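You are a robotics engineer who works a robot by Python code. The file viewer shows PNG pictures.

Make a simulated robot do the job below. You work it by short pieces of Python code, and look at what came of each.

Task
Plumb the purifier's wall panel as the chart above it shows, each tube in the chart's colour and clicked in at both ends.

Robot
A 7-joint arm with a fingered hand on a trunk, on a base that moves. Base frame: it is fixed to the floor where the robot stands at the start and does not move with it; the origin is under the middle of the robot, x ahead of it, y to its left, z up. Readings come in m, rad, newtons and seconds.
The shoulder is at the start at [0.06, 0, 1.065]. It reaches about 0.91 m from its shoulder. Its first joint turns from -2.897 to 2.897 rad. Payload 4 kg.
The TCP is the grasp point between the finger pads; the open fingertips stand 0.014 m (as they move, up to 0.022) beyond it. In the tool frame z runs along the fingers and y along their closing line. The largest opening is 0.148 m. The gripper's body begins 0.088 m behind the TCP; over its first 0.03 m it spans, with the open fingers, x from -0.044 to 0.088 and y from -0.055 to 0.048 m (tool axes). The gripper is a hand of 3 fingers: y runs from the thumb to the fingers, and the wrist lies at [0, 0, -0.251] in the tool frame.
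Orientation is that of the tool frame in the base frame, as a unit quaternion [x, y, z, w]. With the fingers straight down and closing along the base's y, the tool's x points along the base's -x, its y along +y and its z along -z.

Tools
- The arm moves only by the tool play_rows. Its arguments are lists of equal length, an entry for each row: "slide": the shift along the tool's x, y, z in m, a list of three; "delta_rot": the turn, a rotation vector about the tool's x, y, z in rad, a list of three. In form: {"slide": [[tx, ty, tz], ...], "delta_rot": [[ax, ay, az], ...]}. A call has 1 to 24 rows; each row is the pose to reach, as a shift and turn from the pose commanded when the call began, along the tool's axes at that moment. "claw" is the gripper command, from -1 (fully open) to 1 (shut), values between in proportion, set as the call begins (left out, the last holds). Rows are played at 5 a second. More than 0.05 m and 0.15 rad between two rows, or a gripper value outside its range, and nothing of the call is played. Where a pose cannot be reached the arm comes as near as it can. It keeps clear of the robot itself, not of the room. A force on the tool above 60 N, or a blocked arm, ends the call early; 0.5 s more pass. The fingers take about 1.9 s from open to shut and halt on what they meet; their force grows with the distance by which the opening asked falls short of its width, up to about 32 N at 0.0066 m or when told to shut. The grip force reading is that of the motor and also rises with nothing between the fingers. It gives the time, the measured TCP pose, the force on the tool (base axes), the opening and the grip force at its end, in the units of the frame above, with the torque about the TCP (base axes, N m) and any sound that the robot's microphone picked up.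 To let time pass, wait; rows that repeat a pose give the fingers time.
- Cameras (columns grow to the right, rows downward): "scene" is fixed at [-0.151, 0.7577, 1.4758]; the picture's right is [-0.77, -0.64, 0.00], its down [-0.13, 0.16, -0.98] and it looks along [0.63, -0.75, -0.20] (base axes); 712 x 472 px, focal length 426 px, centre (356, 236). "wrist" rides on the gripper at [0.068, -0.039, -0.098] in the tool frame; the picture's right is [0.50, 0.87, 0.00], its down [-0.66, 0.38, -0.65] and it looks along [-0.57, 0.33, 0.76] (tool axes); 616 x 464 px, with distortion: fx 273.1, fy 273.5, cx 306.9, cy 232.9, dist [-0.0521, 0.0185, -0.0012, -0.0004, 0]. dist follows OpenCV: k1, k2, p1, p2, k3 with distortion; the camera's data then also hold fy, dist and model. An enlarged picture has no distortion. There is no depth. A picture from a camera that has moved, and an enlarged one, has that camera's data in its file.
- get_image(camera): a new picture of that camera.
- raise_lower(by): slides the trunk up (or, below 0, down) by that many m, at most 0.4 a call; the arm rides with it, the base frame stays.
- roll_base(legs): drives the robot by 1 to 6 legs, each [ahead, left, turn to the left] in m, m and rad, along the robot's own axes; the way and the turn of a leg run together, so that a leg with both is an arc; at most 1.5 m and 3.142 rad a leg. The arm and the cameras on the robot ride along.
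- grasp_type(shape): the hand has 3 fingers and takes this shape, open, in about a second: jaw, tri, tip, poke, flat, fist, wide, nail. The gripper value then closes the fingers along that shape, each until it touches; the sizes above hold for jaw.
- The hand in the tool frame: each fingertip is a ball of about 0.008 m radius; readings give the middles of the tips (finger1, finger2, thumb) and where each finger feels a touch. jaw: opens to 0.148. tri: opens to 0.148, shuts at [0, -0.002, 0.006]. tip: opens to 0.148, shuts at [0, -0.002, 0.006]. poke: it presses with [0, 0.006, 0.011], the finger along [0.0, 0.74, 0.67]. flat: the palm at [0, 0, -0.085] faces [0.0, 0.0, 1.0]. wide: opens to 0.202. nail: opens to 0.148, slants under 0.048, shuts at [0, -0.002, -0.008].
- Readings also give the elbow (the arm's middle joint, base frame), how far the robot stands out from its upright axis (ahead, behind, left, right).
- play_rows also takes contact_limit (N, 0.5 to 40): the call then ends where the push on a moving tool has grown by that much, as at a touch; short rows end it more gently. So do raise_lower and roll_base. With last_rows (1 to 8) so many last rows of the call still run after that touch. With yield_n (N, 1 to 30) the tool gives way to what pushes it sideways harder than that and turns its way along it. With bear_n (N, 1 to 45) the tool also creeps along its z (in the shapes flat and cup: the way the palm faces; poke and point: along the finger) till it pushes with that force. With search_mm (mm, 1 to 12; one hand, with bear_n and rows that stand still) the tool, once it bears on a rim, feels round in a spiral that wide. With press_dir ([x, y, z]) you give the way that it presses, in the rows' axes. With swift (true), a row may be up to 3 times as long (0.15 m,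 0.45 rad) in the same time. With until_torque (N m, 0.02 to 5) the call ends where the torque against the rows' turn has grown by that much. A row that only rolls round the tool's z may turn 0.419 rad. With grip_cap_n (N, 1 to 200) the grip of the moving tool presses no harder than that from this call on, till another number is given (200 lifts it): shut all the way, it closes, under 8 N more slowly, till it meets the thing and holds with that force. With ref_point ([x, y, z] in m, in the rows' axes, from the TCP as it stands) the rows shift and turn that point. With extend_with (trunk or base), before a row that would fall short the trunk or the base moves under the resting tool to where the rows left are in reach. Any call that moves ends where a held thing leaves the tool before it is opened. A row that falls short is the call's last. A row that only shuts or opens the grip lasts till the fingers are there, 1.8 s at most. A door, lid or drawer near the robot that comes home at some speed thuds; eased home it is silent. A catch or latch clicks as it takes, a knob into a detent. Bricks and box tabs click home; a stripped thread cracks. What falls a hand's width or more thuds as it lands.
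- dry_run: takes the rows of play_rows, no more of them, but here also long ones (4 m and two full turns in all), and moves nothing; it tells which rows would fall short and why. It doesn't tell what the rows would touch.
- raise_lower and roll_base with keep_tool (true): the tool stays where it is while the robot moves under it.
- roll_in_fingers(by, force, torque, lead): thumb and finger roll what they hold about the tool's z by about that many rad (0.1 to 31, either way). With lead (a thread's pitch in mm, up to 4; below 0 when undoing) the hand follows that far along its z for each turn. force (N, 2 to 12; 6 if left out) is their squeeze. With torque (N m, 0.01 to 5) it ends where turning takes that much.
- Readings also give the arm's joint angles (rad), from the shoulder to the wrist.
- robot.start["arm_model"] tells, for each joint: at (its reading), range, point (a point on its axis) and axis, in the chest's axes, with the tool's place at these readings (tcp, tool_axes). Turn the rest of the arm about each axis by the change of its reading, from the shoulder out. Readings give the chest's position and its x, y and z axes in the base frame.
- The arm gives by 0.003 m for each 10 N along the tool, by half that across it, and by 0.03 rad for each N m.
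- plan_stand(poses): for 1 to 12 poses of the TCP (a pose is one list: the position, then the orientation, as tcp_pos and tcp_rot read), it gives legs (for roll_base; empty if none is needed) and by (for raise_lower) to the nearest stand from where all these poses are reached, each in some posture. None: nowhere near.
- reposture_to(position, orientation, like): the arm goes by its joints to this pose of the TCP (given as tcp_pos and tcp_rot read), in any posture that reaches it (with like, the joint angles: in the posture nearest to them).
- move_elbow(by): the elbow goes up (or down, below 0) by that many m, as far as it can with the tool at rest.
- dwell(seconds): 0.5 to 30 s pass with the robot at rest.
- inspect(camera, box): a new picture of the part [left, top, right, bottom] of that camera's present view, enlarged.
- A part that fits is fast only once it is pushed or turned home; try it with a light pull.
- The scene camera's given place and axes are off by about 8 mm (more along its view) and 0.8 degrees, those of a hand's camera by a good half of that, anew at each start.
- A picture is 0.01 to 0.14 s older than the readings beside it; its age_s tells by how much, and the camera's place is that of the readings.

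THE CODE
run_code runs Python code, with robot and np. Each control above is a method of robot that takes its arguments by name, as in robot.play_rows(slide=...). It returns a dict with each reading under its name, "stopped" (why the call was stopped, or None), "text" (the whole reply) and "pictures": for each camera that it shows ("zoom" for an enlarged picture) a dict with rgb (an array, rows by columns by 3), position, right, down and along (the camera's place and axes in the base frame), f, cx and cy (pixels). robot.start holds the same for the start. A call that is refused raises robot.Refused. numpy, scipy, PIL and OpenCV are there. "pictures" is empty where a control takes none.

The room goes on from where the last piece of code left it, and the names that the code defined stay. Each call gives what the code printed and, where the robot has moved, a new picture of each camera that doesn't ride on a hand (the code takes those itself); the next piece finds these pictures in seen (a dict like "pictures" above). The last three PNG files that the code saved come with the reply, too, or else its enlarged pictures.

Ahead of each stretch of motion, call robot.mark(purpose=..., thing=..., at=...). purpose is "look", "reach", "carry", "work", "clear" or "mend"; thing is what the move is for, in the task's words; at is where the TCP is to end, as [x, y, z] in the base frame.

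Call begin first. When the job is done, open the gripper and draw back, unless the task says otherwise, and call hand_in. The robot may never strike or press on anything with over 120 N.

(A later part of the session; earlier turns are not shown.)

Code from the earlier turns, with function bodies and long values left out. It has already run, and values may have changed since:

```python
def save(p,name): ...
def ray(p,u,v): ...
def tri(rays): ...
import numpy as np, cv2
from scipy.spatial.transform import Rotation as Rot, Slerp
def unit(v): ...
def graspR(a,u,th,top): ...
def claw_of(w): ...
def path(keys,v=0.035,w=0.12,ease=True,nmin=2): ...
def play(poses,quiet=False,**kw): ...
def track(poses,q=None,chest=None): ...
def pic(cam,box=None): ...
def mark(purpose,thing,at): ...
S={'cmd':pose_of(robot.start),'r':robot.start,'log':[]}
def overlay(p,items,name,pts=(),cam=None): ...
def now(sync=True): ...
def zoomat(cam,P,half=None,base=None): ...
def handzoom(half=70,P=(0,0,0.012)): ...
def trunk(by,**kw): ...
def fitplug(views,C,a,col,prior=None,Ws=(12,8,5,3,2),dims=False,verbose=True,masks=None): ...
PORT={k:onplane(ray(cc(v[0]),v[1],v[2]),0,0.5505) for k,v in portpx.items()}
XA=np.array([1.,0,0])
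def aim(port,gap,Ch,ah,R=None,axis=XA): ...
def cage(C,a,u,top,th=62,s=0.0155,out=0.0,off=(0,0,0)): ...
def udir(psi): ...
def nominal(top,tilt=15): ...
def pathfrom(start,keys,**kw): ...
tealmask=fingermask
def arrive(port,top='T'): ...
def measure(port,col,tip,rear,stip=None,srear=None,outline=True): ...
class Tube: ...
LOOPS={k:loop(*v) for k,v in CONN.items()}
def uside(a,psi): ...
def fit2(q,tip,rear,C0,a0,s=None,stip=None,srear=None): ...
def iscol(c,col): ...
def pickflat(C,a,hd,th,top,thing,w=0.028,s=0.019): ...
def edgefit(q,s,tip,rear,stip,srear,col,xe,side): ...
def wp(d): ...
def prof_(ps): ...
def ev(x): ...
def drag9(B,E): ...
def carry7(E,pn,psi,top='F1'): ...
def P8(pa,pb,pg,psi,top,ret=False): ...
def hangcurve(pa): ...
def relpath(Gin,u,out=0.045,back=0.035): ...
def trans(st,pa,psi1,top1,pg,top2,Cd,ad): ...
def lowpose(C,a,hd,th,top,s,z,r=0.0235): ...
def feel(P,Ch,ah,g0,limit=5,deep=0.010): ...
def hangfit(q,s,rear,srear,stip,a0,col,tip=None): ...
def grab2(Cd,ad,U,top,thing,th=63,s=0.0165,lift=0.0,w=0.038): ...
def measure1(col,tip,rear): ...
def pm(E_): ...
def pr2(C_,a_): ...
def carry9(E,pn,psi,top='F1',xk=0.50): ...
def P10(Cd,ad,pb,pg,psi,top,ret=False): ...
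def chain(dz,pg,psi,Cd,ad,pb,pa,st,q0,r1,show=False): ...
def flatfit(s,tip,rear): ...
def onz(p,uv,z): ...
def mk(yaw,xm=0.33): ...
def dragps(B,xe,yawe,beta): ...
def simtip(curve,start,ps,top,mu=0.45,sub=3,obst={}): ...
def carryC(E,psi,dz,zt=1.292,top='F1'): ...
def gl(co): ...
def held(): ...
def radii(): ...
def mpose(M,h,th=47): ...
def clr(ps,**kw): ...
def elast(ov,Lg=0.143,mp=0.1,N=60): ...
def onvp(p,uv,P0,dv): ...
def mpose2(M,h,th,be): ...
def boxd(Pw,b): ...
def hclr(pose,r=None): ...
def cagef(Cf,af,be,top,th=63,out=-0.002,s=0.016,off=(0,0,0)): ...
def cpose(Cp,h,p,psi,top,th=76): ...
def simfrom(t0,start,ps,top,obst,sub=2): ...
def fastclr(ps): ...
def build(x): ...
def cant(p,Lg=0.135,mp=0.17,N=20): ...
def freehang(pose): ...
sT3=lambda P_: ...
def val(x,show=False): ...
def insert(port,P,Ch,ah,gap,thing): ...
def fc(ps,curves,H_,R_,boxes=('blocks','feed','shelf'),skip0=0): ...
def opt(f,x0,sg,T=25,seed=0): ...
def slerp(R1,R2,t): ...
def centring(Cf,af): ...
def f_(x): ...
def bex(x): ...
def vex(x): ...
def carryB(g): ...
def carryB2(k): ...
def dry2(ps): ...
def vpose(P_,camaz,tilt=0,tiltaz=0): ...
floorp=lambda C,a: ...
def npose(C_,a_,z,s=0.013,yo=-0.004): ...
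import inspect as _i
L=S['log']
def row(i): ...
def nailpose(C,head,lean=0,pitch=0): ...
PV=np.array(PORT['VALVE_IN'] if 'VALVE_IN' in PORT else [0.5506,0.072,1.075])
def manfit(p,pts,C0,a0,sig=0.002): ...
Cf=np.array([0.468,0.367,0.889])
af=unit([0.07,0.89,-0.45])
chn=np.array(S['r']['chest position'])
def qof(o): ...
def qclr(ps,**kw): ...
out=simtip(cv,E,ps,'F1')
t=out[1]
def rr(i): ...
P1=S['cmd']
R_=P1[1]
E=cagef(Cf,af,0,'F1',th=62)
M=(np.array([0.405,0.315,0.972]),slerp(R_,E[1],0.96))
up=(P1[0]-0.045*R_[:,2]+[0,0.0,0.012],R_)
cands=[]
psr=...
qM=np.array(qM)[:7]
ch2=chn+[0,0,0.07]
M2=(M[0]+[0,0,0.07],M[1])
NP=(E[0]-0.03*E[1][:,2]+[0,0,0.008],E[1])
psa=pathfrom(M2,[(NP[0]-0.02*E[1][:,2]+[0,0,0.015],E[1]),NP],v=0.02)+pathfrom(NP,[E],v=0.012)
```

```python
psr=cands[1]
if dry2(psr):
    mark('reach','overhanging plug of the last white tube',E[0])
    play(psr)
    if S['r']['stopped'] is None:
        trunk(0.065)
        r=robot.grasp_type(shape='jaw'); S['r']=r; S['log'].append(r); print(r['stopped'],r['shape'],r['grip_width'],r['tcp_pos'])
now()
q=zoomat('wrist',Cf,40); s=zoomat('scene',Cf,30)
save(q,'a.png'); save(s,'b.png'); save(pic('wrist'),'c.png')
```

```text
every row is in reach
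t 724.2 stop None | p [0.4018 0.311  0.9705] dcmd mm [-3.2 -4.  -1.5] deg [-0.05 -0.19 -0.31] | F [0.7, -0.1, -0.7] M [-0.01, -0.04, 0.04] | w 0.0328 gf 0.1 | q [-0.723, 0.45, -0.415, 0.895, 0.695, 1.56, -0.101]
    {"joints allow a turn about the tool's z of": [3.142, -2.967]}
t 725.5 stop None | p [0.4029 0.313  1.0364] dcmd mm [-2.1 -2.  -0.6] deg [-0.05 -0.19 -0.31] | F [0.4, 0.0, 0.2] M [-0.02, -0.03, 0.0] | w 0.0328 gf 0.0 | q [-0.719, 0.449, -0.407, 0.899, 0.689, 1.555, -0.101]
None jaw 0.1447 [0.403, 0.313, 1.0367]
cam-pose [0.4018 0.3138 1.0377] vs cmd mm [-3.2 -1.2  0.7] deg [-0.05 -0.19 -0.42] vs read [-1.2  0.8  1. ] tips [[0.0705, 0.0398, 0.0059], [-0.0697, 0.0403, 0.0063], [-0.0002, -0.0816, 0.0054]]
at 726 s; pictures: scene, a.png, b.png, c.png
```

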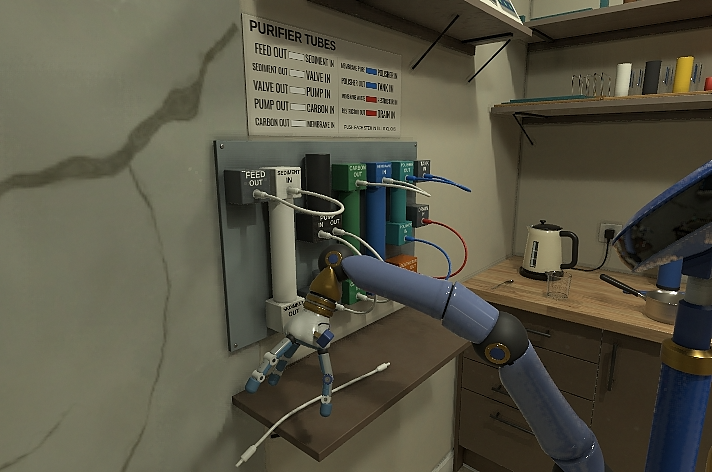

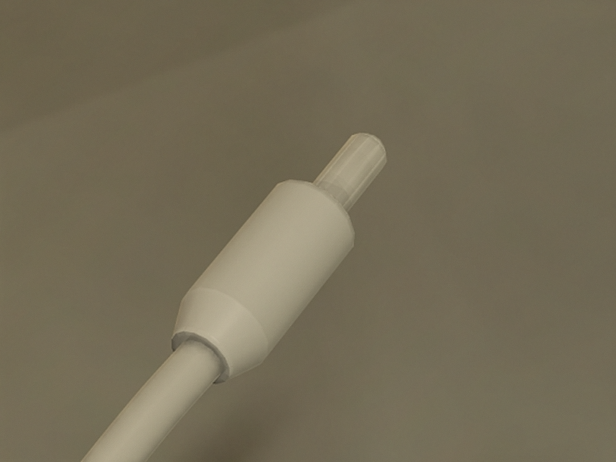

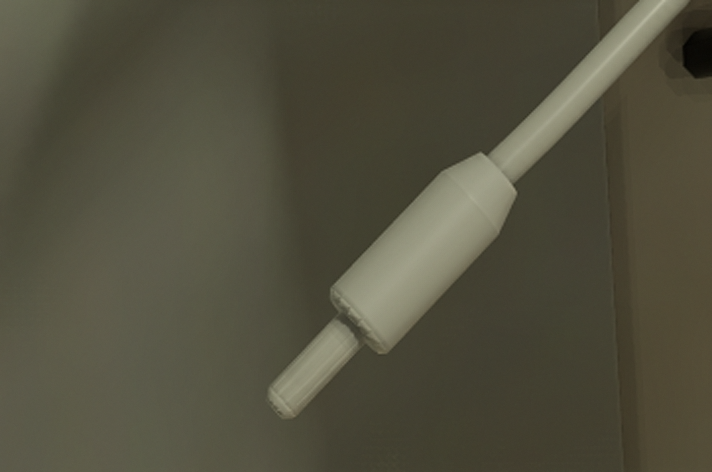

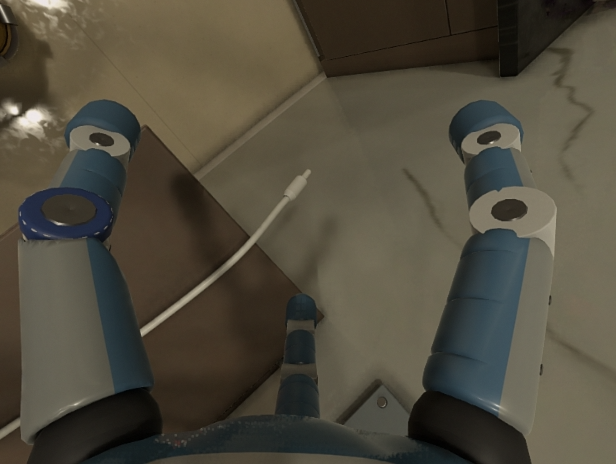

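```python
o=fit2(q,(367,147),(200,358),Cf,af,s=s,stip=(280,406),srear=(499,173)); print(o)
o2=fitplug([q,s],o[0],o[1],'white',masks=[tealmask(q),tealmask(s)])
Cf,af=o2[0],o2[1]; print(Cf,af,np.degrees(np.arcsin(af[2])),np.degrees(np.arctan2(af[1],af[0])))
overlay(q,[(Cf,af)],'a.png'); overlay(s,[(Cf,af)],'b.png')
w=pic('wrist')
for uv in ((146,125),(200,183),(252,238),(322,313)): print(onz(w,uv,0.92))
E=cagef(Cf,af,0,'F1',th=62)
for th_,be in ((62,0),(60,0),(62,8),(62,-8)):
    E_=cagef(Cf,af,be,'F1',th=th_)
    for r_ in (0.012,0.018,0.022): print(th_,be,r_,{k:v for k,v in qclr([E_,E_],r=r_,show=0.03).items()})
```

```text
(array([0.466 , 0.3684, 0.8912]), array([ 0.0613,  0.906 , -0.4187]))
C [0.4655 0.3682 0.8923] a [ 0.0707  0.9055 -0.4183] n [211, 227] med res [0.32, 0.4]
[0.4655 0.3682 0.8923] [ 0.0707  0.9055 -0.4183] -24.728779221380446 85.53595466327853
[0.3401 0.2869 0.92  ]
[0.3915 0.2875 0.92  ]
[0.4586 0.2886 0.92  ]
[0.6047 0.2894 0.92  ]
62 0 0.012 {'shelf': 3.0, 'err': 0.0}
62 0 0.018 {'shelf': 2.0, 'err': 0.0}
62 0 0.022 {'shelf': 1.0, 'err': 0.0}
60 0 0.012 {'shelf': 5.0, 'err': 0.0}
60 0 0.018 {'shelf': 4.0, 'err': 0.0}
60 0 0.022 {'shelf': 3.0, 'err': 0.0}
62 8 0.012 {'shelf': 2.0, 'err': 0.0001}
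62 8 0.018 {'shelf': 1.0, 'err': 0.0001}
62 8 0.022 {'shelf': 1.0, 'err': 0.0001}
62 -8 0.012 {'shelf': -3.0, 'err': 0.0}
62 -8 0.018 {'shelf': -4.0, 'err': 0.0}
62 -8 0.022 {'shelf': -5.0, 'err': 0.0}
at 726 s; pictures: a.png, b.png
```

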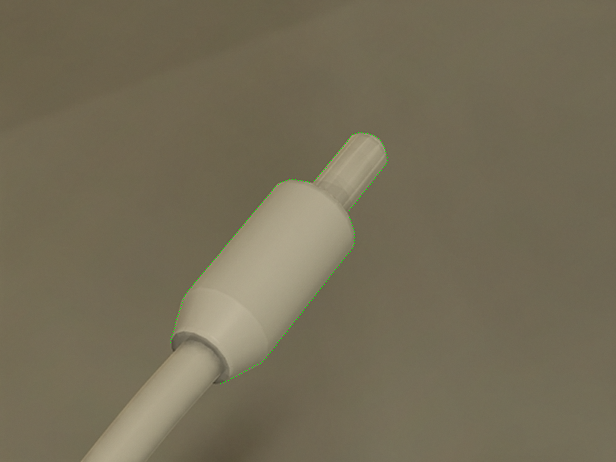

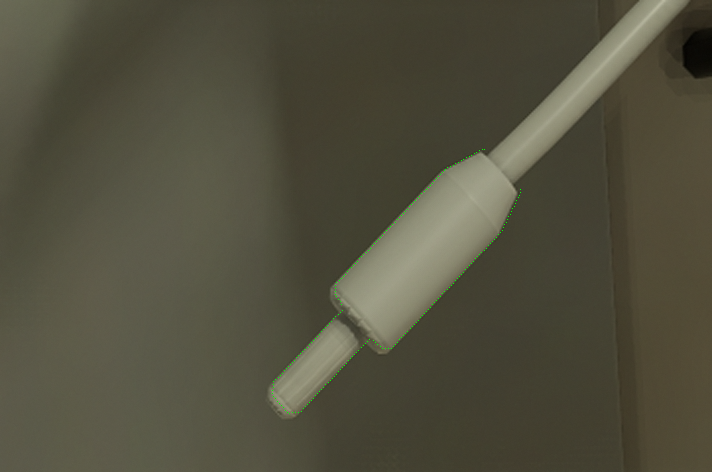

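```python
E=cagef(Cf,af,3,'F1',th=60.5); E=(E[0]+[0.003,0.001,0.0],E[1])
NP=(E[0]-0.03*E[1][:,2]+[0,0.002,0.008],E[1])
psa=path([(NP[0]-0.03*E[1][:,2]+[-0.005,0.005,0.02],E[1]),NP,E],v=0.017)
c=clr(psa,r=0.024,show=0.05); print(len(psa))
if c['err']<0.001 and dry2(psa):
    mark('reach','overhanging plug of the last white tube',E[0])
    play(psa,claw=claw_of(0.034))
    print(centring(Cf,af))
```

```text
n 12 q end [-0.7   0.6  -0.37  1.11  0.79  1.21 -0.25] err 0.0000 lim 0.46@j6 |q6|min 1.21 dq 0.04 | shelf 3@10 F2, Wa 42@0 wrist
12
    every row is in reach
t 729.2 stop None | p [0.4683 0.3483 0.9011] dcmd mm [ 1.2 -2.6 -0.1] deg [-0.14 -0.16  0.3 ] | F [-0.3, 0.3, -0.3] M [-0.01, -0.03, 0.0] | w 0.0344 gf 0.1 | q [-0.684, 0.597, -0.342, 1.105, 0.773, 1.203, -0.255]
    {"joints allow a turn about the tool's z of": [3.316, -2.967]}
cam-pose [0.4681 0.3495 0.9007] vs cmd mm [ 1.1 -1.5 -0.6] deg [-0.13 -0.19  0.25] vs read [-0.2  1.2 -0.4] tips [[0.0211, 0.012, 0.0063], [-0.0212, 0.0125, 0.0065], [-0.0002, -0.0251, 0.0063]]
C [0.466  0.3674 0.891 ] a [ 0.0719  0.9046 -0.4203] n [239] med res [0.21]
plug at the fingertip plane (tool xy mm) [ 3.4 -2.2] s 14.5 axis [0.424 0.249 0.87 ]
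(array([0.466 , 0.3674, 0.891 ]), array([ 0.0719,  0.9046, -0.4203]))
at 729 s; pictures: scene, a.png
```

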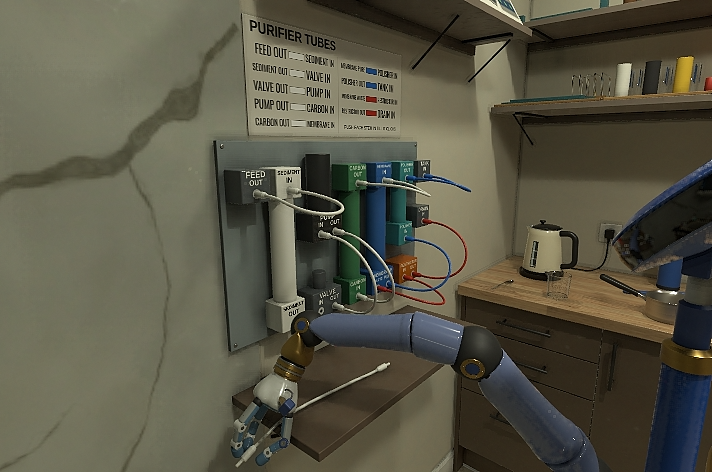

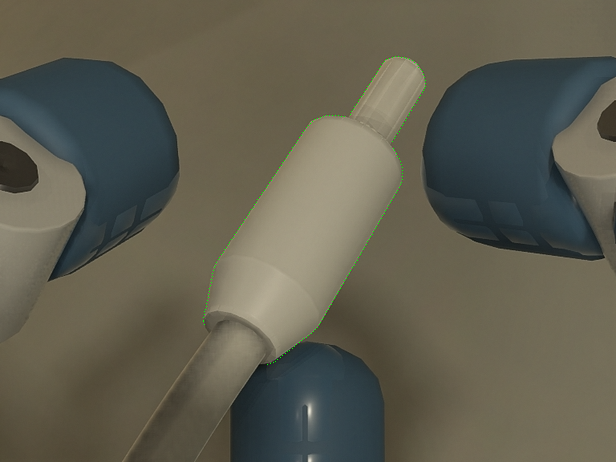

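```python
Cf,af=np.array([0.466,0.3674,0.891]),unit([0.0719,0.9046,-0.4203])
P_,R_=S['cmd']; E1=(P_+R_@np.array([0.0007,-0.0011,-0.0012]),R_)
cv=np.array([Cf-af*0.0296,[0.459,0.288,0.924],[0.451,0.14,0.9235],[0.442,0.0,0.925],[0.4384,-0.045,0.9266]])
def mk(keys,psi=92,v=0.03,w=0.11):
    G=aim(PV,0.026,*nominal('F1',14),graspR(XA,udir(psi),76,'F1'))
    lift=(E1[0]+[0,0.012,0.05],E1[1])
    return pathfrom(E1,[lift]+[cpose(*k,'F1') for k in keys]+[G],v=v,w=w)
VAR={'stay':[((0.46,0.36,1.0),75,-10,15),((0.47,0.26,1.06),42,-3,48),((0.45,0.09,1.078),3,0,88)],
'mid':[((0.43,0.36,1.01),70,-8,15),((0.41,0.25,1.07),30,-3,50),((0.42,0.09,1.08),0,0,88)],
'front':[((0.41,0.37,1.02),65,-8,15),((0.36,0.26,1.09),20,-3,50),((0.38,0.09,1.085),-3,0,88)],
'high':[((0.42,0.38,1.03),65,-8,15),((0.40,0.28,1.14),15,-3,50),((0.41,0.10,1.11),-3,0,88)]}
SIM={}
for n,k in VAR.items():
    ps=mk(k); print('==',n,len(ps)); clr(ps,r=0.013,show=0.04)
    o,t=simtip(cv,E1,ps,'F1'); SIM[n]=(ps,o,t); print(np.round(o[::3,3:],3).tolist(),np.round(o[-1,3:],3)); print(np.round(t.curve()[::4],3).tolist())
```

```text
== stay 24
n 24 q end [-0.47 -0.05  0.12  2.07  1.19 -0.92 -1.55] err 0.0000 lim 0.43@j4 |q6|min 0.05 dq 0.29 | shelf 14@0 F2, Wc 15@22 F2
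[[0.439, -0.045, 0.925], [0.44, -0.043, 0.923], [0.44, -0.06, 0.923], [0.438, -0.077, 0.923], [0.435, -0.093, 0.922], [0.432, -0.108, 0.922], [0.429, -0.118, 0.923], [0.421, -0.142, 0.923]] [ 0.409 -0.167  0.923]
[[0.479, 0.072, 1.075], [0.422, 0.068, 1.063], [0.376, 0.052, 1.032], [0.348, 0.019, 0.992], [0.343, -0.026, 0.957], [0.358, -0.078, 0.934], [0.385, -0.129, 0.926]]
== mid 24
n 24 q end [ 1.25 -0.89  1.2   2.07  0.14 -0.08  0.11] err 0.0001 lim 0.41@j4 |q6|min 0.03 dq 0.45 | shelf 14@0 F2, Wc 12@21 F2
[[0.439, -0.044, 0.925], [0.442, -0.041, 0.923], [0.444, -0.047, 0.923], [0.445, -0.051, 0.923], [0.445, -0.053, 0.922], [0.445, -0.055, 0.923], [0.444, -0.058, 0.924], [0.443, -0.07, 0.925]] [ 0.42  -0.15   0.924]
[[0.479, 0.072, 1.075], [0.422, 0.07, 1.064], [0.374, 0.058, 1.033], [0.345, 0.029, 0.992], [0.341, -0.016, 0.955], [0.36, -0.066, 0.932], [0.392, -0.113, 0.925]]
== front 26
n 26 q end [ 1.29 -0.97  1.17  2.07 -0.79 -0.11  1.1 ] err 0.0001 lim 0.40@j4 |q6|min 0.03 dq 0.52 | shelf 14@0 F2, Wc 10@23 F2
[[0.439, -0.044, 0.925], [0.441, -0.035, 0.923], [0.442, -0.031, 0.923], [0.437, -0.026, 0.922], [0.421, -0.022, 0.922], [0.414, -0.022, 0.922], [0.413, -0.022, 0.924], [0.413, -0.025, 0.925], [0.41, -0.039, 0.923]] [ 0.408 -0.045  0.923]
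[[0.479, 0.072, 1.075], [0.421, 0.079, 1.071], [0.366, 0.088, 1.054], [0.322, 0.086, 1.017], [0.306, 0.059, 0.969], [0.328, 0.019, 0.934], [0.371, -0.018, 0.924]]
== high 26
n 26 q end [-0.49 -0.05  0.1   2.07 -1.95  0.92  1.59] err 0.0001 lim 0.48@j4 |q6|min 0.25 dq 0.62 | shelf 14@0 F2, Wc 15@23 F2
[[0.439, -0.044, 0.925], [0.44, -0.03, 0.923], [0.438, -0.02, 0.922], [0.425, -0.009, 0.922], [0.4, 0.002, 0.921], [0.391, 0.003, 0.921], [0.389, 0.002, 0.922], [0.39, -0.0, 0.923], [0.389, -0.006, 0.922]] [ 0.388 -0.008  0.922]
[[0.479, 0.072, 1.075], [0.421, 0.08, 1.074], [0.366, 0.095, 1.063], [0.317, 0.102, 1.033], [0.292, 0.088, 0.984], [0.308, 0.054, 0.941], [0.351, 0.018, 0.925]]
at 729 s; pictures: none, as the robot has not moved
```

```python
VAR={'a':[((0.465,0.36,0.99),72,-22,5),((0.475,0.25,1.055),30,-20,25),((0.46,0.095,1.078),2,-3,78)],
'b':[((0.465,0.35,0.99),68,-25,5),((0.475,0.24,1.05),22,-22,30),((0.465,0.10,1.078),0,-4,82)],
'c':[((0.465,0.35,0.99),70,-20,10),((0.475,0.24,1.055),25,-14,35),((0.465,0.10,1.078),0,-2,85)]}
for n,k in VAR.items():
    ps=mk(k,psi=94,v=0.032,w=0.12); print('==',n,len(ps)); clr(ps,r=0.013,show=0.04); dry2(ps[:24])
    o,t=simtip(cv,E1,ps,'F1',obst={'Wc':LOOPS['Wc'],'Wd':LOOPS['Wd'],'Ra':LOOPS['Ra']}); SIM[n]=(ps,o,t); print(np.round(o[-1],3),np.round(o[:,6:].min(0),3)); print(np.round(t.curve()[::4],3).tolist())
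```

```text
== a 22
n 22 q end [-0.96 -0.05 -0.36  2.07 -1.97  0.95  1.56] err 0.0001 lim 0.49@j4 |q6|min 0.53 dq 0.33 | shelf 14@0 F2, Wc 17@20 F2
    every row is in reach
[ 0.509  0.072  1.075  0.392 -0.173  0.923  0.043  0.117  0.125] [0.043 0.117 0.125]
[[0.479, 0.072, 1.075], [0.422, 0.068, 1.063], [0.376, 0.051, 1.032], [0.347, 0.019, 0.994], [0.338, -0.027, 0.959], [0.349, -0.079, 0.936], [0.372, -0.132, 0.927]]
== b 21
n 21 q end [-1.18 -0.06 -0.57  2.07 -1.97  0.96  1.56] err 0.0001 lim 0.49@j4 |q6|min 0.60 dq 0.30 | shelf 15@0 F2, Wc 18@20 F2
    every row is in reach
[ 0.509  0.072  1.075  0.388 -0.173  0.923  0.043  0.117  0.126] [0.043 0.117 0.126]
[[0.479, 0.072, 1.075], [0.422, 0.068, 1.063], [0.376, 0.052, 1.032], [0.346, 0.02, 0.994], [0.337, -0.026, 0.959], [0.347, -0.079, 0.936], [0.369, -0.132, 0.927]]
== c 21
n 21 q end [-0.9  -0.05 -0.3   2.07 -1.97  0.95  1.56] err 0.0001 lim 0.49@j4 |q6|min 0.38 dq 0.43 | shelf 15@0 F2, Wc 18@20 F2
    every row is in reach
[ 0.509  0.072  1.075  0.395 -0.171  0.923  0.043  0.117  0.126] [0.043 0.117 0.126]
[[0.479, 0.072, 1.075], [0.422, 0.068, 1.063], [0.376, 0.052, 1.032], [0.346, 0.02, 0.993], [0.339, -0.026, 0.958], [0.35, -0.078, 0.936], [0.374, -0.131, 0.926]]
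at 729 s; pictures: scene
```

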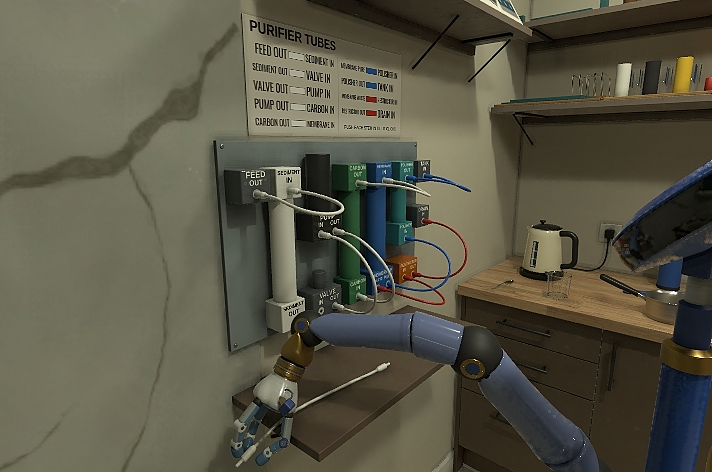

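```python
mark('reach','overhanging plug of the last white tube',E1[0])
play([E1]*5,claw=1,grip_cap_n=8)
print(radii())
hz=handzoom(); save(hz,'a.png')
```

```text
t 730.7 stop None | p [0.4663 0.3478 0.9009] dcmd mm [-0.4 -1.1 -0.7] deg [ 0.01  0.08 -0.09] | F [0.4, -0.6, 0.2] M [-0.03, 0.03, 0.0] | w 0.0115 gf 5.2 | q [-0.688, 0.59, -0.342, 1.117, 0.771, 1.199, -0.255]
    {'mean force': [-0.11, -0.01, -0.51], 'touch': [[0.0077, 0.0033, 0.0085], [-0.0072, 0.0039, 0.0042], [0.0009, -0.0068, 0.0043]], "joints allow a turn about the tool's z of": [3.316, -2.967]}
[13.6 12.1 12. ]
at 731 s; pictures: scene, a.png
```

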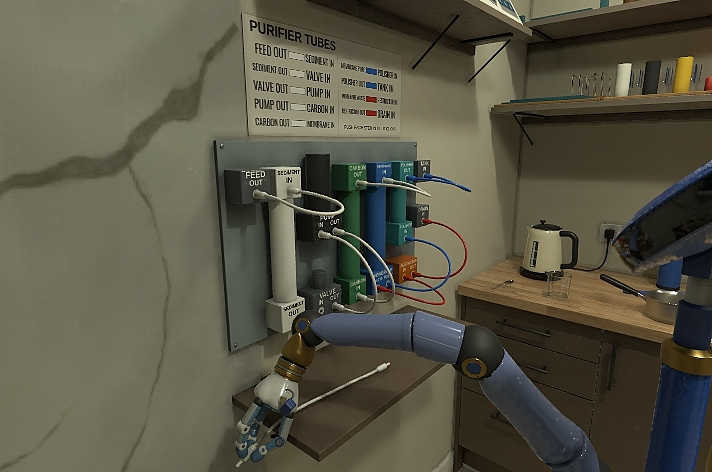

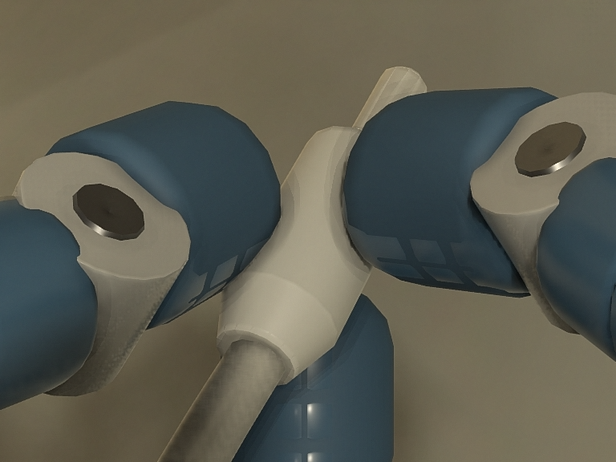

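```python
ps=SIM['b'][0]
mark('carry','white tube to VALVE IN',ps[-1][0])
play(ps,claw=1,grip_cap_n=16)
print(radii())
q,s,P=arrive(PV,'F1'); print(P)
```

```text
t 735.4 stop None | p [0.488  0.0734 1.0744] dcmd mm [-0.9  0.4 -0.9] deg [0.2  0.03 0.13] | F [0.3, -0.5, 0.1] M [0.02, -0.01, 0.01] | w 0.011 gf 15.8 | q [-1.117, -0.051, -0.504, 2.075, -1.976, 0.96, 1.569]
    {'touch': [[0.0074, 0.0038, 0.0055], [-0.004, 0.0024, 0.0037], [0.0015, -0.0062, 0.0044]], "joints allow a turn about the tool's z of": [1.396, -4.538]}
[13.6  8.7 10.8]
cam-pose [0.488  0.0749 1.0742] vs cmd mm [-0.9  1.9 -1.1] deg [ 0.32 -0.    0.03] vs read [-0.   1.5 -0.2] tips [[0.012, 0.0063, 0.0049], [-0.0081, 0.0031, 0.0042], [0.0003, -0.0108, 0.0041]]
port [0.5489 0.0731 1.0734] R [9.45   3.6513] n [72, 72] res 0.3
   vs table mm [-1.7  1.3 -1.9]
[0.5489 0.0731 1.0734]
at 737 s; pictures: scene, a.png, b.png
```

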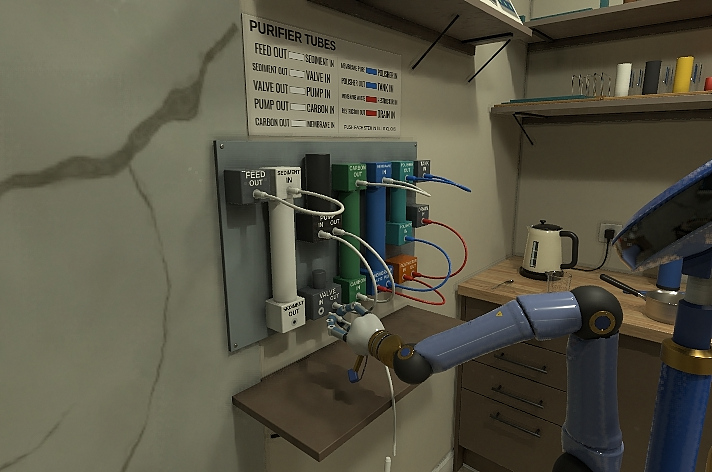

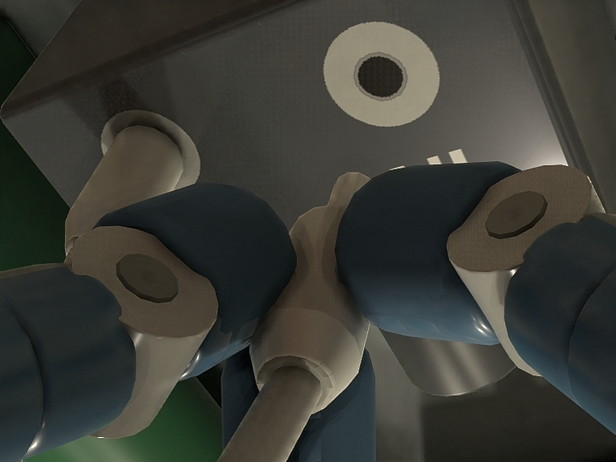

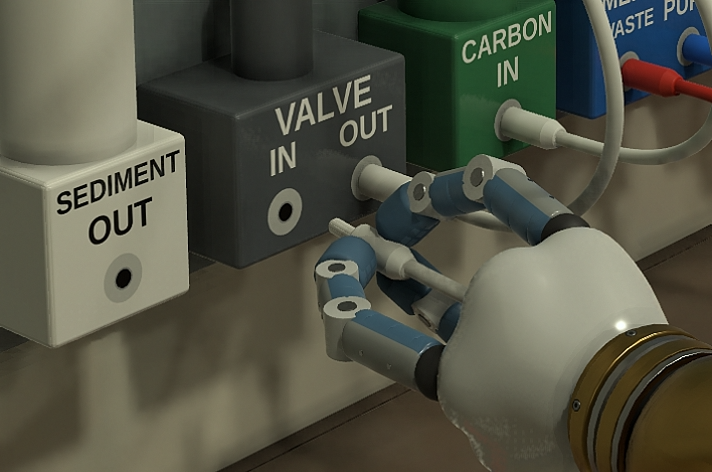

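```python
m=measure(PV,'white',(355,188),(295,384),(335,226),(407,268)); print(m)
```

```text
pts res [-0.9  0.  -0.3  0.6 -0.9  1.  -0.2  0.1  0.3 -1.1 -0.8  0.   0.2]
   tilt from z 9.0 toward az 67 | s [11.7 14.1 15.6] dist [10.5 12.  11. ] tip [0.0053 0.0042 0.0335]
C [0.0037 0.0027 0.0193] a [0.0615 0.1516 0.9865] n [56] med res [0.3]
   tilt from z 9.4 toward az 68 | s [13.1 15.5 17.2] dist [10.8 11.2 11.2] tip [0.0046 0.0051 0.035 ]
   outline vs points: tip mm [-0.6  0.9  1.4] deg 0.5
   scene: port along ray mm [1.5] res [-0.8 -0.3  1.1]
tip-port mm [-27.3   0.6   1.8] axis deg (left,up) [-6.2  6. ]
(array([0.5501, 0.0725, 1.074 ]), array([0.004 , 0.0023, 0.0186]), array([0.0616, 0.1477, 0.9871]), np.float64(0.02728451000604981))
at 737 s; pictures: a.png, b.png
```

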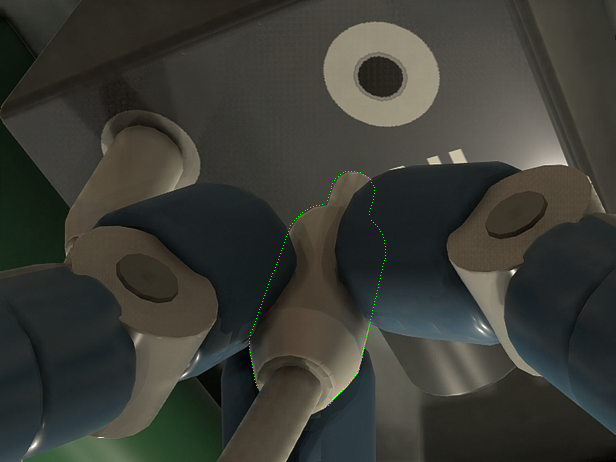

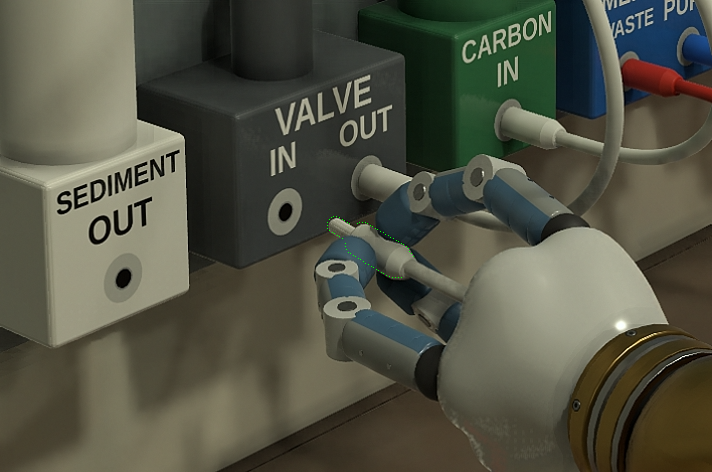

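```python
P,Ch,ah,gap=m
G1=aim(P,0.003,Ch,ah); G2=aim(P,-0.016,Ch,ah)
c=clr([G1,G2],r=0.012,show=0.04); print(G2[1][:,2])
if c.get('Wc',99)>=5 and c['err']<0.001:
    print(insert(PV,P,Ch,ah,gap,'white tube at VALVE IN'))
```

```text
n 2 q end [-1.06 -0.02 -0.59  1.96 -1.94  0.65  1.46] err 0.0000 lim 0.56@j4 |q6|min 0.65 dq 0.06 | blocks 4@1 F1, Wc 7@0 palm
[ 0.9871 -0.1342 -0.0872]
t 740.5 stop stopped in row 14: the force on the tool changed by as much as was asked; the commanded pose now lies on the row's line, as far along as the tool got | p [0.5213 0.0691 1.0744] dcmd mm [0. 0. 0.] deg [0. 0. 0.] | F [-0.5, 1.4, -1.7] M [-0.01, 0.01, 0.04] | w 0.0105 gf 15.4 | q [-1.059, -0.052, -0.567, 1.986, -1.943, 0.677, 1.452]
    {'touch': [[0.0073, 0.0049, 0.006], [-0.0045, 0.0005, 0.0038], [0.0009, -0.0052, 0.0037]], "joints allow a turn about the tool's z of": [1.571, -4.363], 'stopped in row 14': "the force on the tool changed by as much as was asked; the commanded pose now lies on the row's line, as far along as the tool got"}
cam-pose [0.5211 0.0695 1.0762] vs cmd mm [-0.2  0.4  1.8] deg [-0.04  0.1   0.16] vs read [-0.2  0.4  1.8] tips [[0.0111, 0.0079, 0.0054], [-0.009, 0.0019, 0.0046], [0.0003, -0.0108, 0.0041]]
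tip-port mm [ 5.8 -0.9  0.1] axis deg (left,up) [ 0.2 -0.1]
   radii [13.6  9.2 10.8]
t 742.7 stop None | p [0.5331 0.0692 1.0754] dcmd mm [-5.7 -0.6  0.4] deg [ 0.01 -0.1   0.02] | F [-15.2, 2.0, -0.3] M [0.0, 0.02, 0.03] | w 0.0108 gf 20.9 | q [-1.04, -0.009, -0.583, 1.951, -1.953, 0.637, 1.477]
    {'touch': [[0.0071, 0.0052, 0.005], [-0.0059, -0.0003, 0.0034], [0.0002, -0.0058, 0.0038]], "joints allow a turn about the tool's z of": [1.396, -4.363], 'heard': 'snap'}
t 744.0 stop None | p [0.5312 0.0695 1.0729] dcmd mm [ 4.4 -0.3 -2.1] deg [ 0.01 -0.1   0.02] | F [8.3, 3.1, 3.1] M [-0.01, -0.04, 0.02] | w 0.0102 gf 20.8 | q [-1.042, -0.023, -0.574, 1.965, -1.957, 0.651, 1.473]
    {'mean force': [7.16, 2.86, 1.64], 'touch': [[0.0067, 0.0057, 0.0052], [-0.0049, 0.0007, 0.0037], [0.0, -0.0043, 0.0032]], "joints allow a turn about the tool's z of": [1.396, -4.363]}
   moved back mm 1.9
cam-pose [0.5316 0.0709 1.0743] vs cmd mm [ 4.8  1.1 -0.7] deg [-0.03  0.01  0.05] vs read [0.4 1.4 1.4] tips [[0.0095, 0.0093, 0.0054], [-0.0104, 0.0028, 0.0034], [0.0005, -0.0089, 0.0046]]
tip-port mm [16.3  0.6 -1.9] axis deg (left,up) [ 0.2 -0.1]
SNAP
True
at 744 s; pictures: scene, a.png, b.png
```

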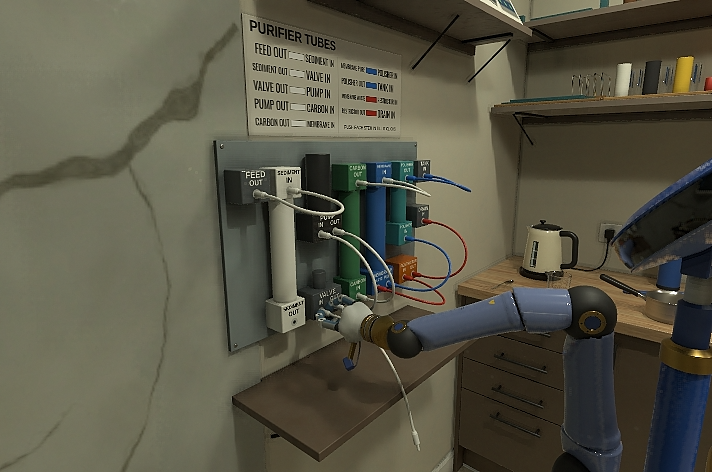

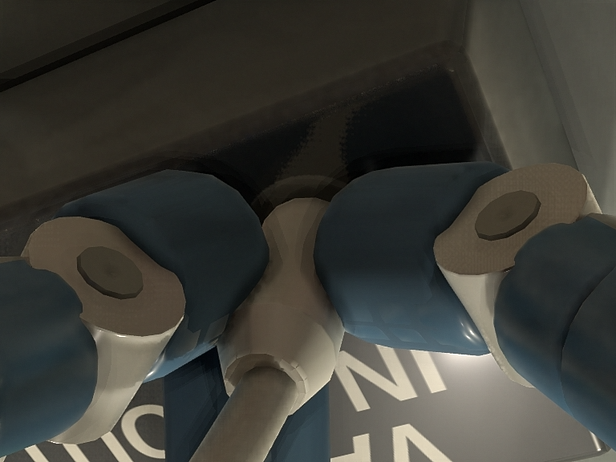

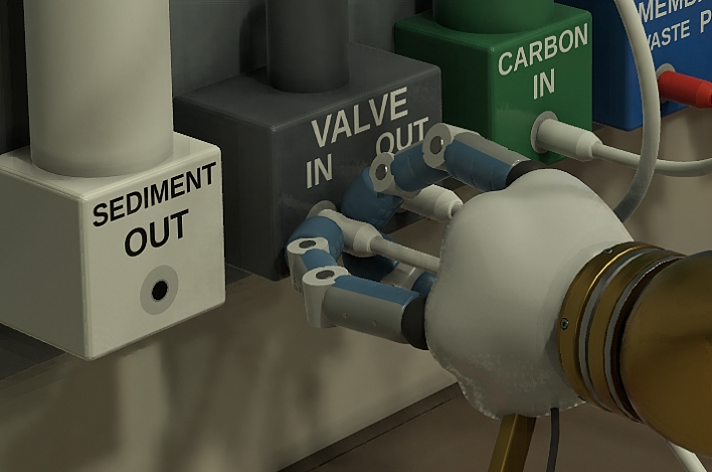

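```python
s=pic('scene')
sz=zoomat('scene',(0.31,0.05,0.86),70); save(sz,'b.png')
PS=np.array(PORT['SED_OUT']); print(PS)
Ch0=np.array([0.293,0.06,0.796]); a0=unit([-0.26,0,-0.96])
tubeN=np.array([(0.52,0.072,1.075),(0.46,0.071,1.067),(0.41,0.068,1.04),(0.37,0.065,0.99),(0.34,0.062,0.925),(0.312,0.06,0.86),(0.289,0.06,0.781)])
P_,R_=S['cmd']
Pr=(P_+[0.004,0,0],R_)
o1=(Pr[0]+[-0.02,0.035,-0.002],R_)
Gc=cage(Ch0,a0,uside(a0,155),'F1',th=62,s=0.016); print(Gc)
PRE=(Gc[0]+[-0.045,0.025,0.05],Gc[1])
mid=(np.array([0.40,0.145,1.07]),slerp(R_,Gc[1],0.12)); mid2=(np.array([0.25,0.14,1.0]),slerp(R_,Gc[1],0.75))
psr=pathfrom(Pr,[o1,(o1[0]+[-0.04,0.02,0],R_),mid,mid2,PRE],v=0.035,w=0.13)
print(len(psr)); clr([Pr,Pr],r=0.028,show=0.03)
clr([Pr]+psr,r=0.028,show=0.04,extra={'Wb':tubeN})
for i in range(0,8): print(i,qclr([psr[i]]*2,r=0.028,show=0.03,extra={'Wb':tubeN}))
qg=np.array(track(psr)[-1])[:7] if isinstance(track(psr),(list,np.ndarray)) else np.array(track(psr)[0][-1])[:7]
clr([PRE,Gc],r=0.024,q=qg,show=0.04)
for psi in (40,55,70):
    G=aim(PS,0.026,*nominal('F1',11),graspR(XA,udir(psi),79,'F1')); G2=aim(PS,-0.016,*nominal('F1',11),G[1])
    ps=pathfrom(Gc,[(np.array([0.25,0.13,0.90]),slerp(Gc[1],G[1],0.2)),(np.array([0.30,0.2,1.05]),slerp(Gc[1],G[1],0.6)),(np.array([0.42,0.17,1.085]),slerp(Gc[1],G[1],0.95)),G],v=0.03,w=0.12)
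    print(psi,end=' '); clr(ps+[G2],r=0.012,q=qg,show=0.05)
```

```text
[0.5507 0.1581 1.0754]
(array([0.2963, 0.061 , 0.8163]), array([[-0.9792, -0.0943,  0.1799],
       [-0.13  ,  0.9715, -0.1984],
       [-0.156 , -0.2177, -0.9635]]))
18
n 2 q end [-1.04 -0.02 -0.58  1.96 -1.95  0.65  1.47] err 0.0000 lim 0.60@j4 |q6|min 0.65 dq 0.00 | blocks 3@0 F1, Wc 12@0 palm
n 19 q end [-1.57 -0.24 -0.76  2.08 -0.46  1.29 -0.72] err 0.0000 lim 0.48@j4 |q6|min 0.65 dq 0.21 | blocks 3@0 F1, Wc 12@0 palm, Wb -13@0 palm
0 {'blocks': 12.0, 'Wc': 23.0, 'Wb': -8.0, 'err': 0.0}
1 {'Wb': 11.0, 'err': 0.0}
2 {'Wb': 17.0, 'err': 0.0}
3 {'Wb': 27.0, 'err': 0.0}
4 {'err': 0.0}
5 {'err': 0.0}
6 {'err': 0.0}
7 {'err': 0.0}
n 2 q end [-1.55 -0.09 -0.98  2.13 -0.4   1.06 -0.92] err 0.0000 lim 0.44@j4 |q6|min 1.06 dq 0.24 | shelf 17@1 F2
40 n 24 q end [-0.81  0.11 -0.17  1.77 -1.66  0.76  2.2 ] err 0.0000 lim 0.44@j4 |q6|min 0.76 dq 0.18 | shelf 18@1 F2, blocks 4@23 F1
55 n 23 q end [-0.91  0.13 -0.27  1.77 -1.7   0.8   2.  ] err 0.0000 lim 0.43@j4 |q6|min 0.80 dq 0.19 | shelf 19@0 F2, blocks 4@22 F1
70 n 22 q end [-0.99  0.16 -0.35  1.78 -1.76  0.84  1.82] err 0.0000 lim 0.43@j4 |q6|min 0.84 dq 0.19 | shelf 20@0 F2, blocks 4@21 F1
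at 744 s; pictures: b.png
```

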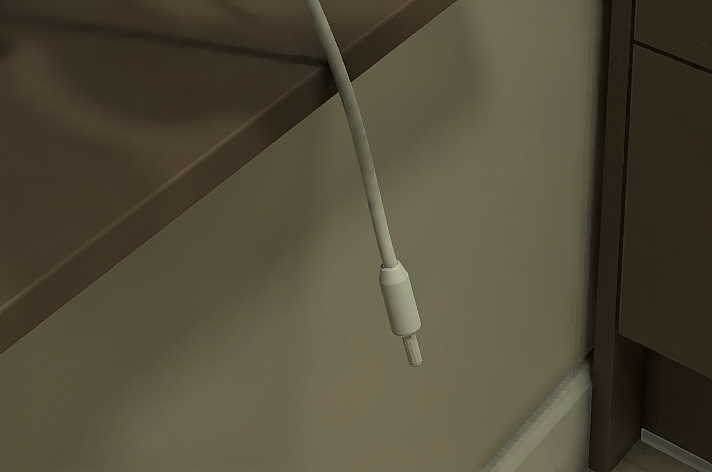

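```python
rows_=[Pr,Pr]+psr
if dry2(rows_):
    mark('clear','white tube at VALVE IN',o1[0])
    play(rows_[:6],claw=claw_of(0.040)) if False else None
    play(rows_,claw=claw_of(0.040))
now()
q=zoomat('wrist',Ch0,60); s=zoomat('scene',(0.30,0.05,0.80),35)
save(q,'a.png'); save(s,'b.png'); save(pic('wrist'),'c.png')
```

```text
every row is in reach
t 748.4 stop None | p [0.2527 0.0868 0.8651] dcmd mm [ 1.4  0.8 -1.2] deg [ 0.03  0.08 -0.2 ] | F [-0.3, 0.7, 0.0] M [-0.02, -0.02, 0.0] | w 0.0389 gf 0.1 | q [-1.578, -0.244, -0.768, 2.077, -0.457, 1.297, -0.719]
    {"joints allow a turn about the tool's z of": [3.84, -2.967]}
cam-pose [0.2525 0.0867 0.8662] vs cmd mm [ 1.2  0.7 -0.1] deg [ 0.06 -0.02 -0.35] vs read [-0.2 -0.1  1.1] tips [[0.025, 0.0135, 0.0056], [-0.0235, 0.014, 0.0058], [-0.0009, -0.0283, 0.006]]
at 748 s; pictures: scene, a.png, b.png, c.png
```

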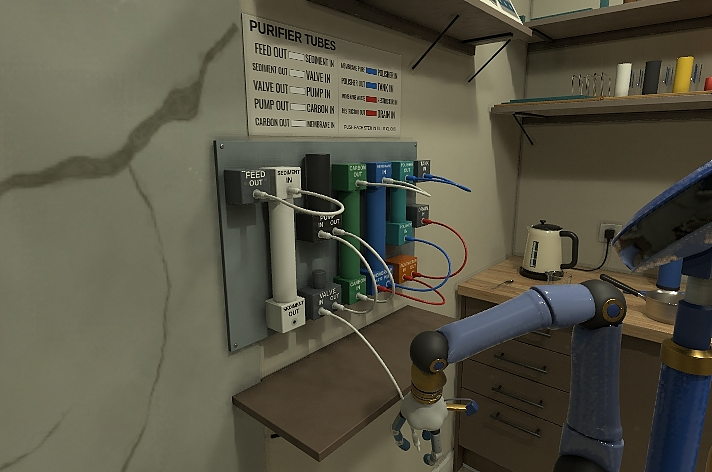

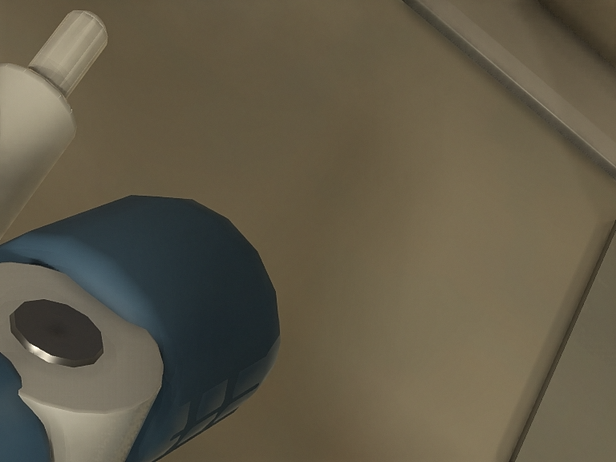

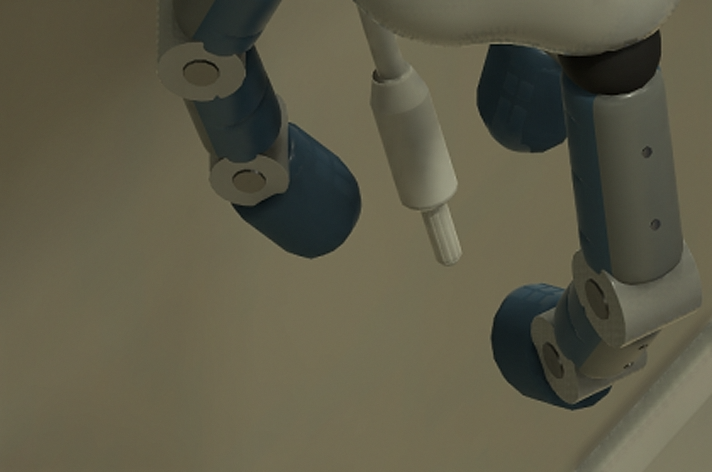

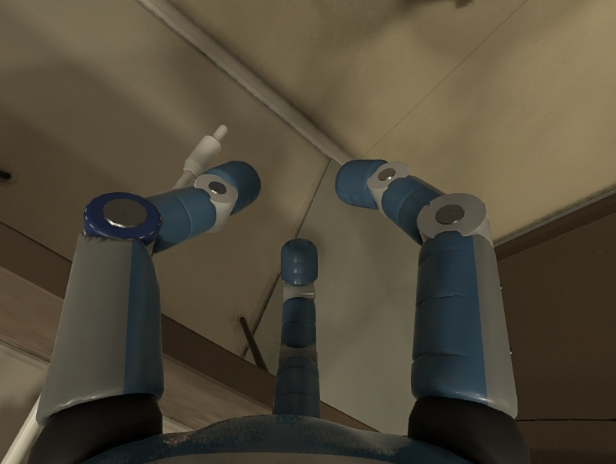

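```python
w=pic('wrist')
tp=tri([ray(w,222,130),ray(s,448,259)]); rp=tri([ray(w,191,172),ray(s,394,76)]); print(tp,rp)
tp=np.array(tp[0] if isinstance(tp,tuple) else tp); rp=np.array(rp[0] if isinstance(rp,tuple) else rp)
a_=unit(tp-rp); C_=tp-a_*0.0159; print(np.linalg.norm(tp-rp),C_,a_)
q=zoomat('wrist',C_-a_*0.008,50)
o2=fitplug([q,s],C_,a_,'white',masks=[tealmask(q),tealmask(s)])
Cd,ad=o2[0],o2[1]
overlay(q,[(Cd,ad)],'a.png'); overlay(s,[(Cd,ad)],'b.png')
sc=pic('scene')
print(onz(sc,(403,399),0.925), onz(w,(22,440),0.92))
```

```text
(array([0.2993, 0.015 , 0.7828]), [0.0027224080379074913, 0.002722408037907272]) (array([0.3102, 0.0205, 0.8266]), [0.0015200026831447794, 0.0015200026831448609])
0.045540780147900986 [0.3031 0.0169 0.7981] [-0.2399 -0.1205 -0.9633]
C [0.3013 0.0178 0.7988] a [-0.2549 -0.1519 -0.9549] n [51, 100] med res [0.55, 0.43]
[0.3174 0.0326 0.925 ] [-0.559   0.1249  0.92  ]
at 748 s; pictures: a.png, b.png
```

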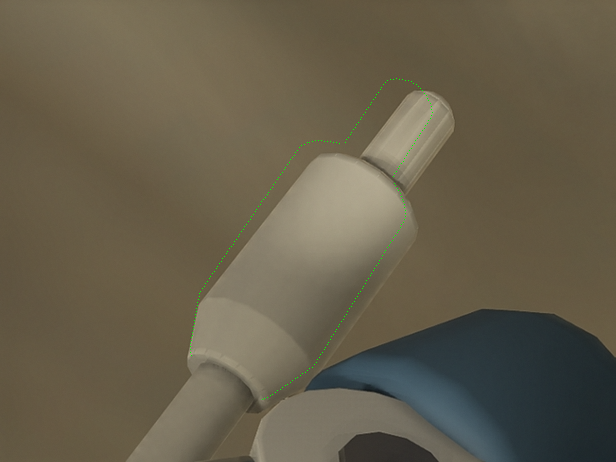

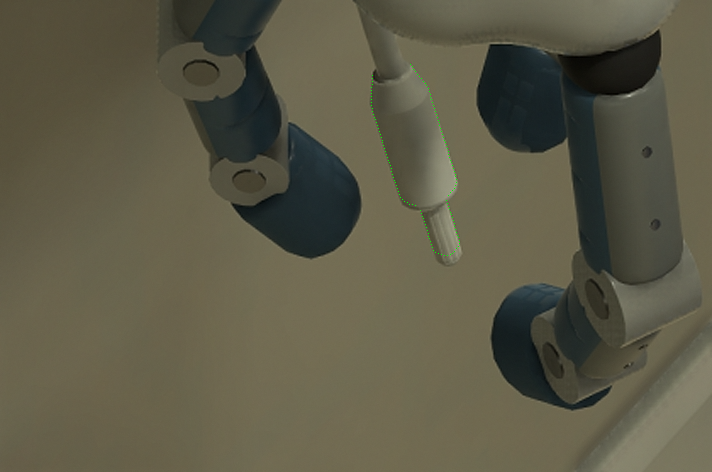

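```python
o3=hangfit(q,s,(228,383),(394,76),(448,259),a_,'white',tip=(432,108)); print(o3[:2])
o4=fitplug([q],o3[0],o3[1],'white',masks=[tealmask(q)]); overlay(q,[(o4[0],o4[1])],'c.png')
```

```text
rear [0.3081 0.0234 0.8286] [0.0008721752190714758, 0.0008721752190713615]
[0.2998 0.0203 0.7999] [-0.3031 -0.0904 -0.9487]
C [0.2997 0.0203 0.8009] a [-0.3123 -0.0865 -0.946 ] n [196, 106] med res [0.16, 0.48]
(array([0.2997, 0.0203, 0.8009]), array([-0.3123, -0.0865, -0.946 ]))
C [0.2999 0.0203 0.8007] a [-0.3177 -0.0854 -0.9443] n [197] med res [0.16]
at 748 s; pictures: a.png, b.png, c.png
```

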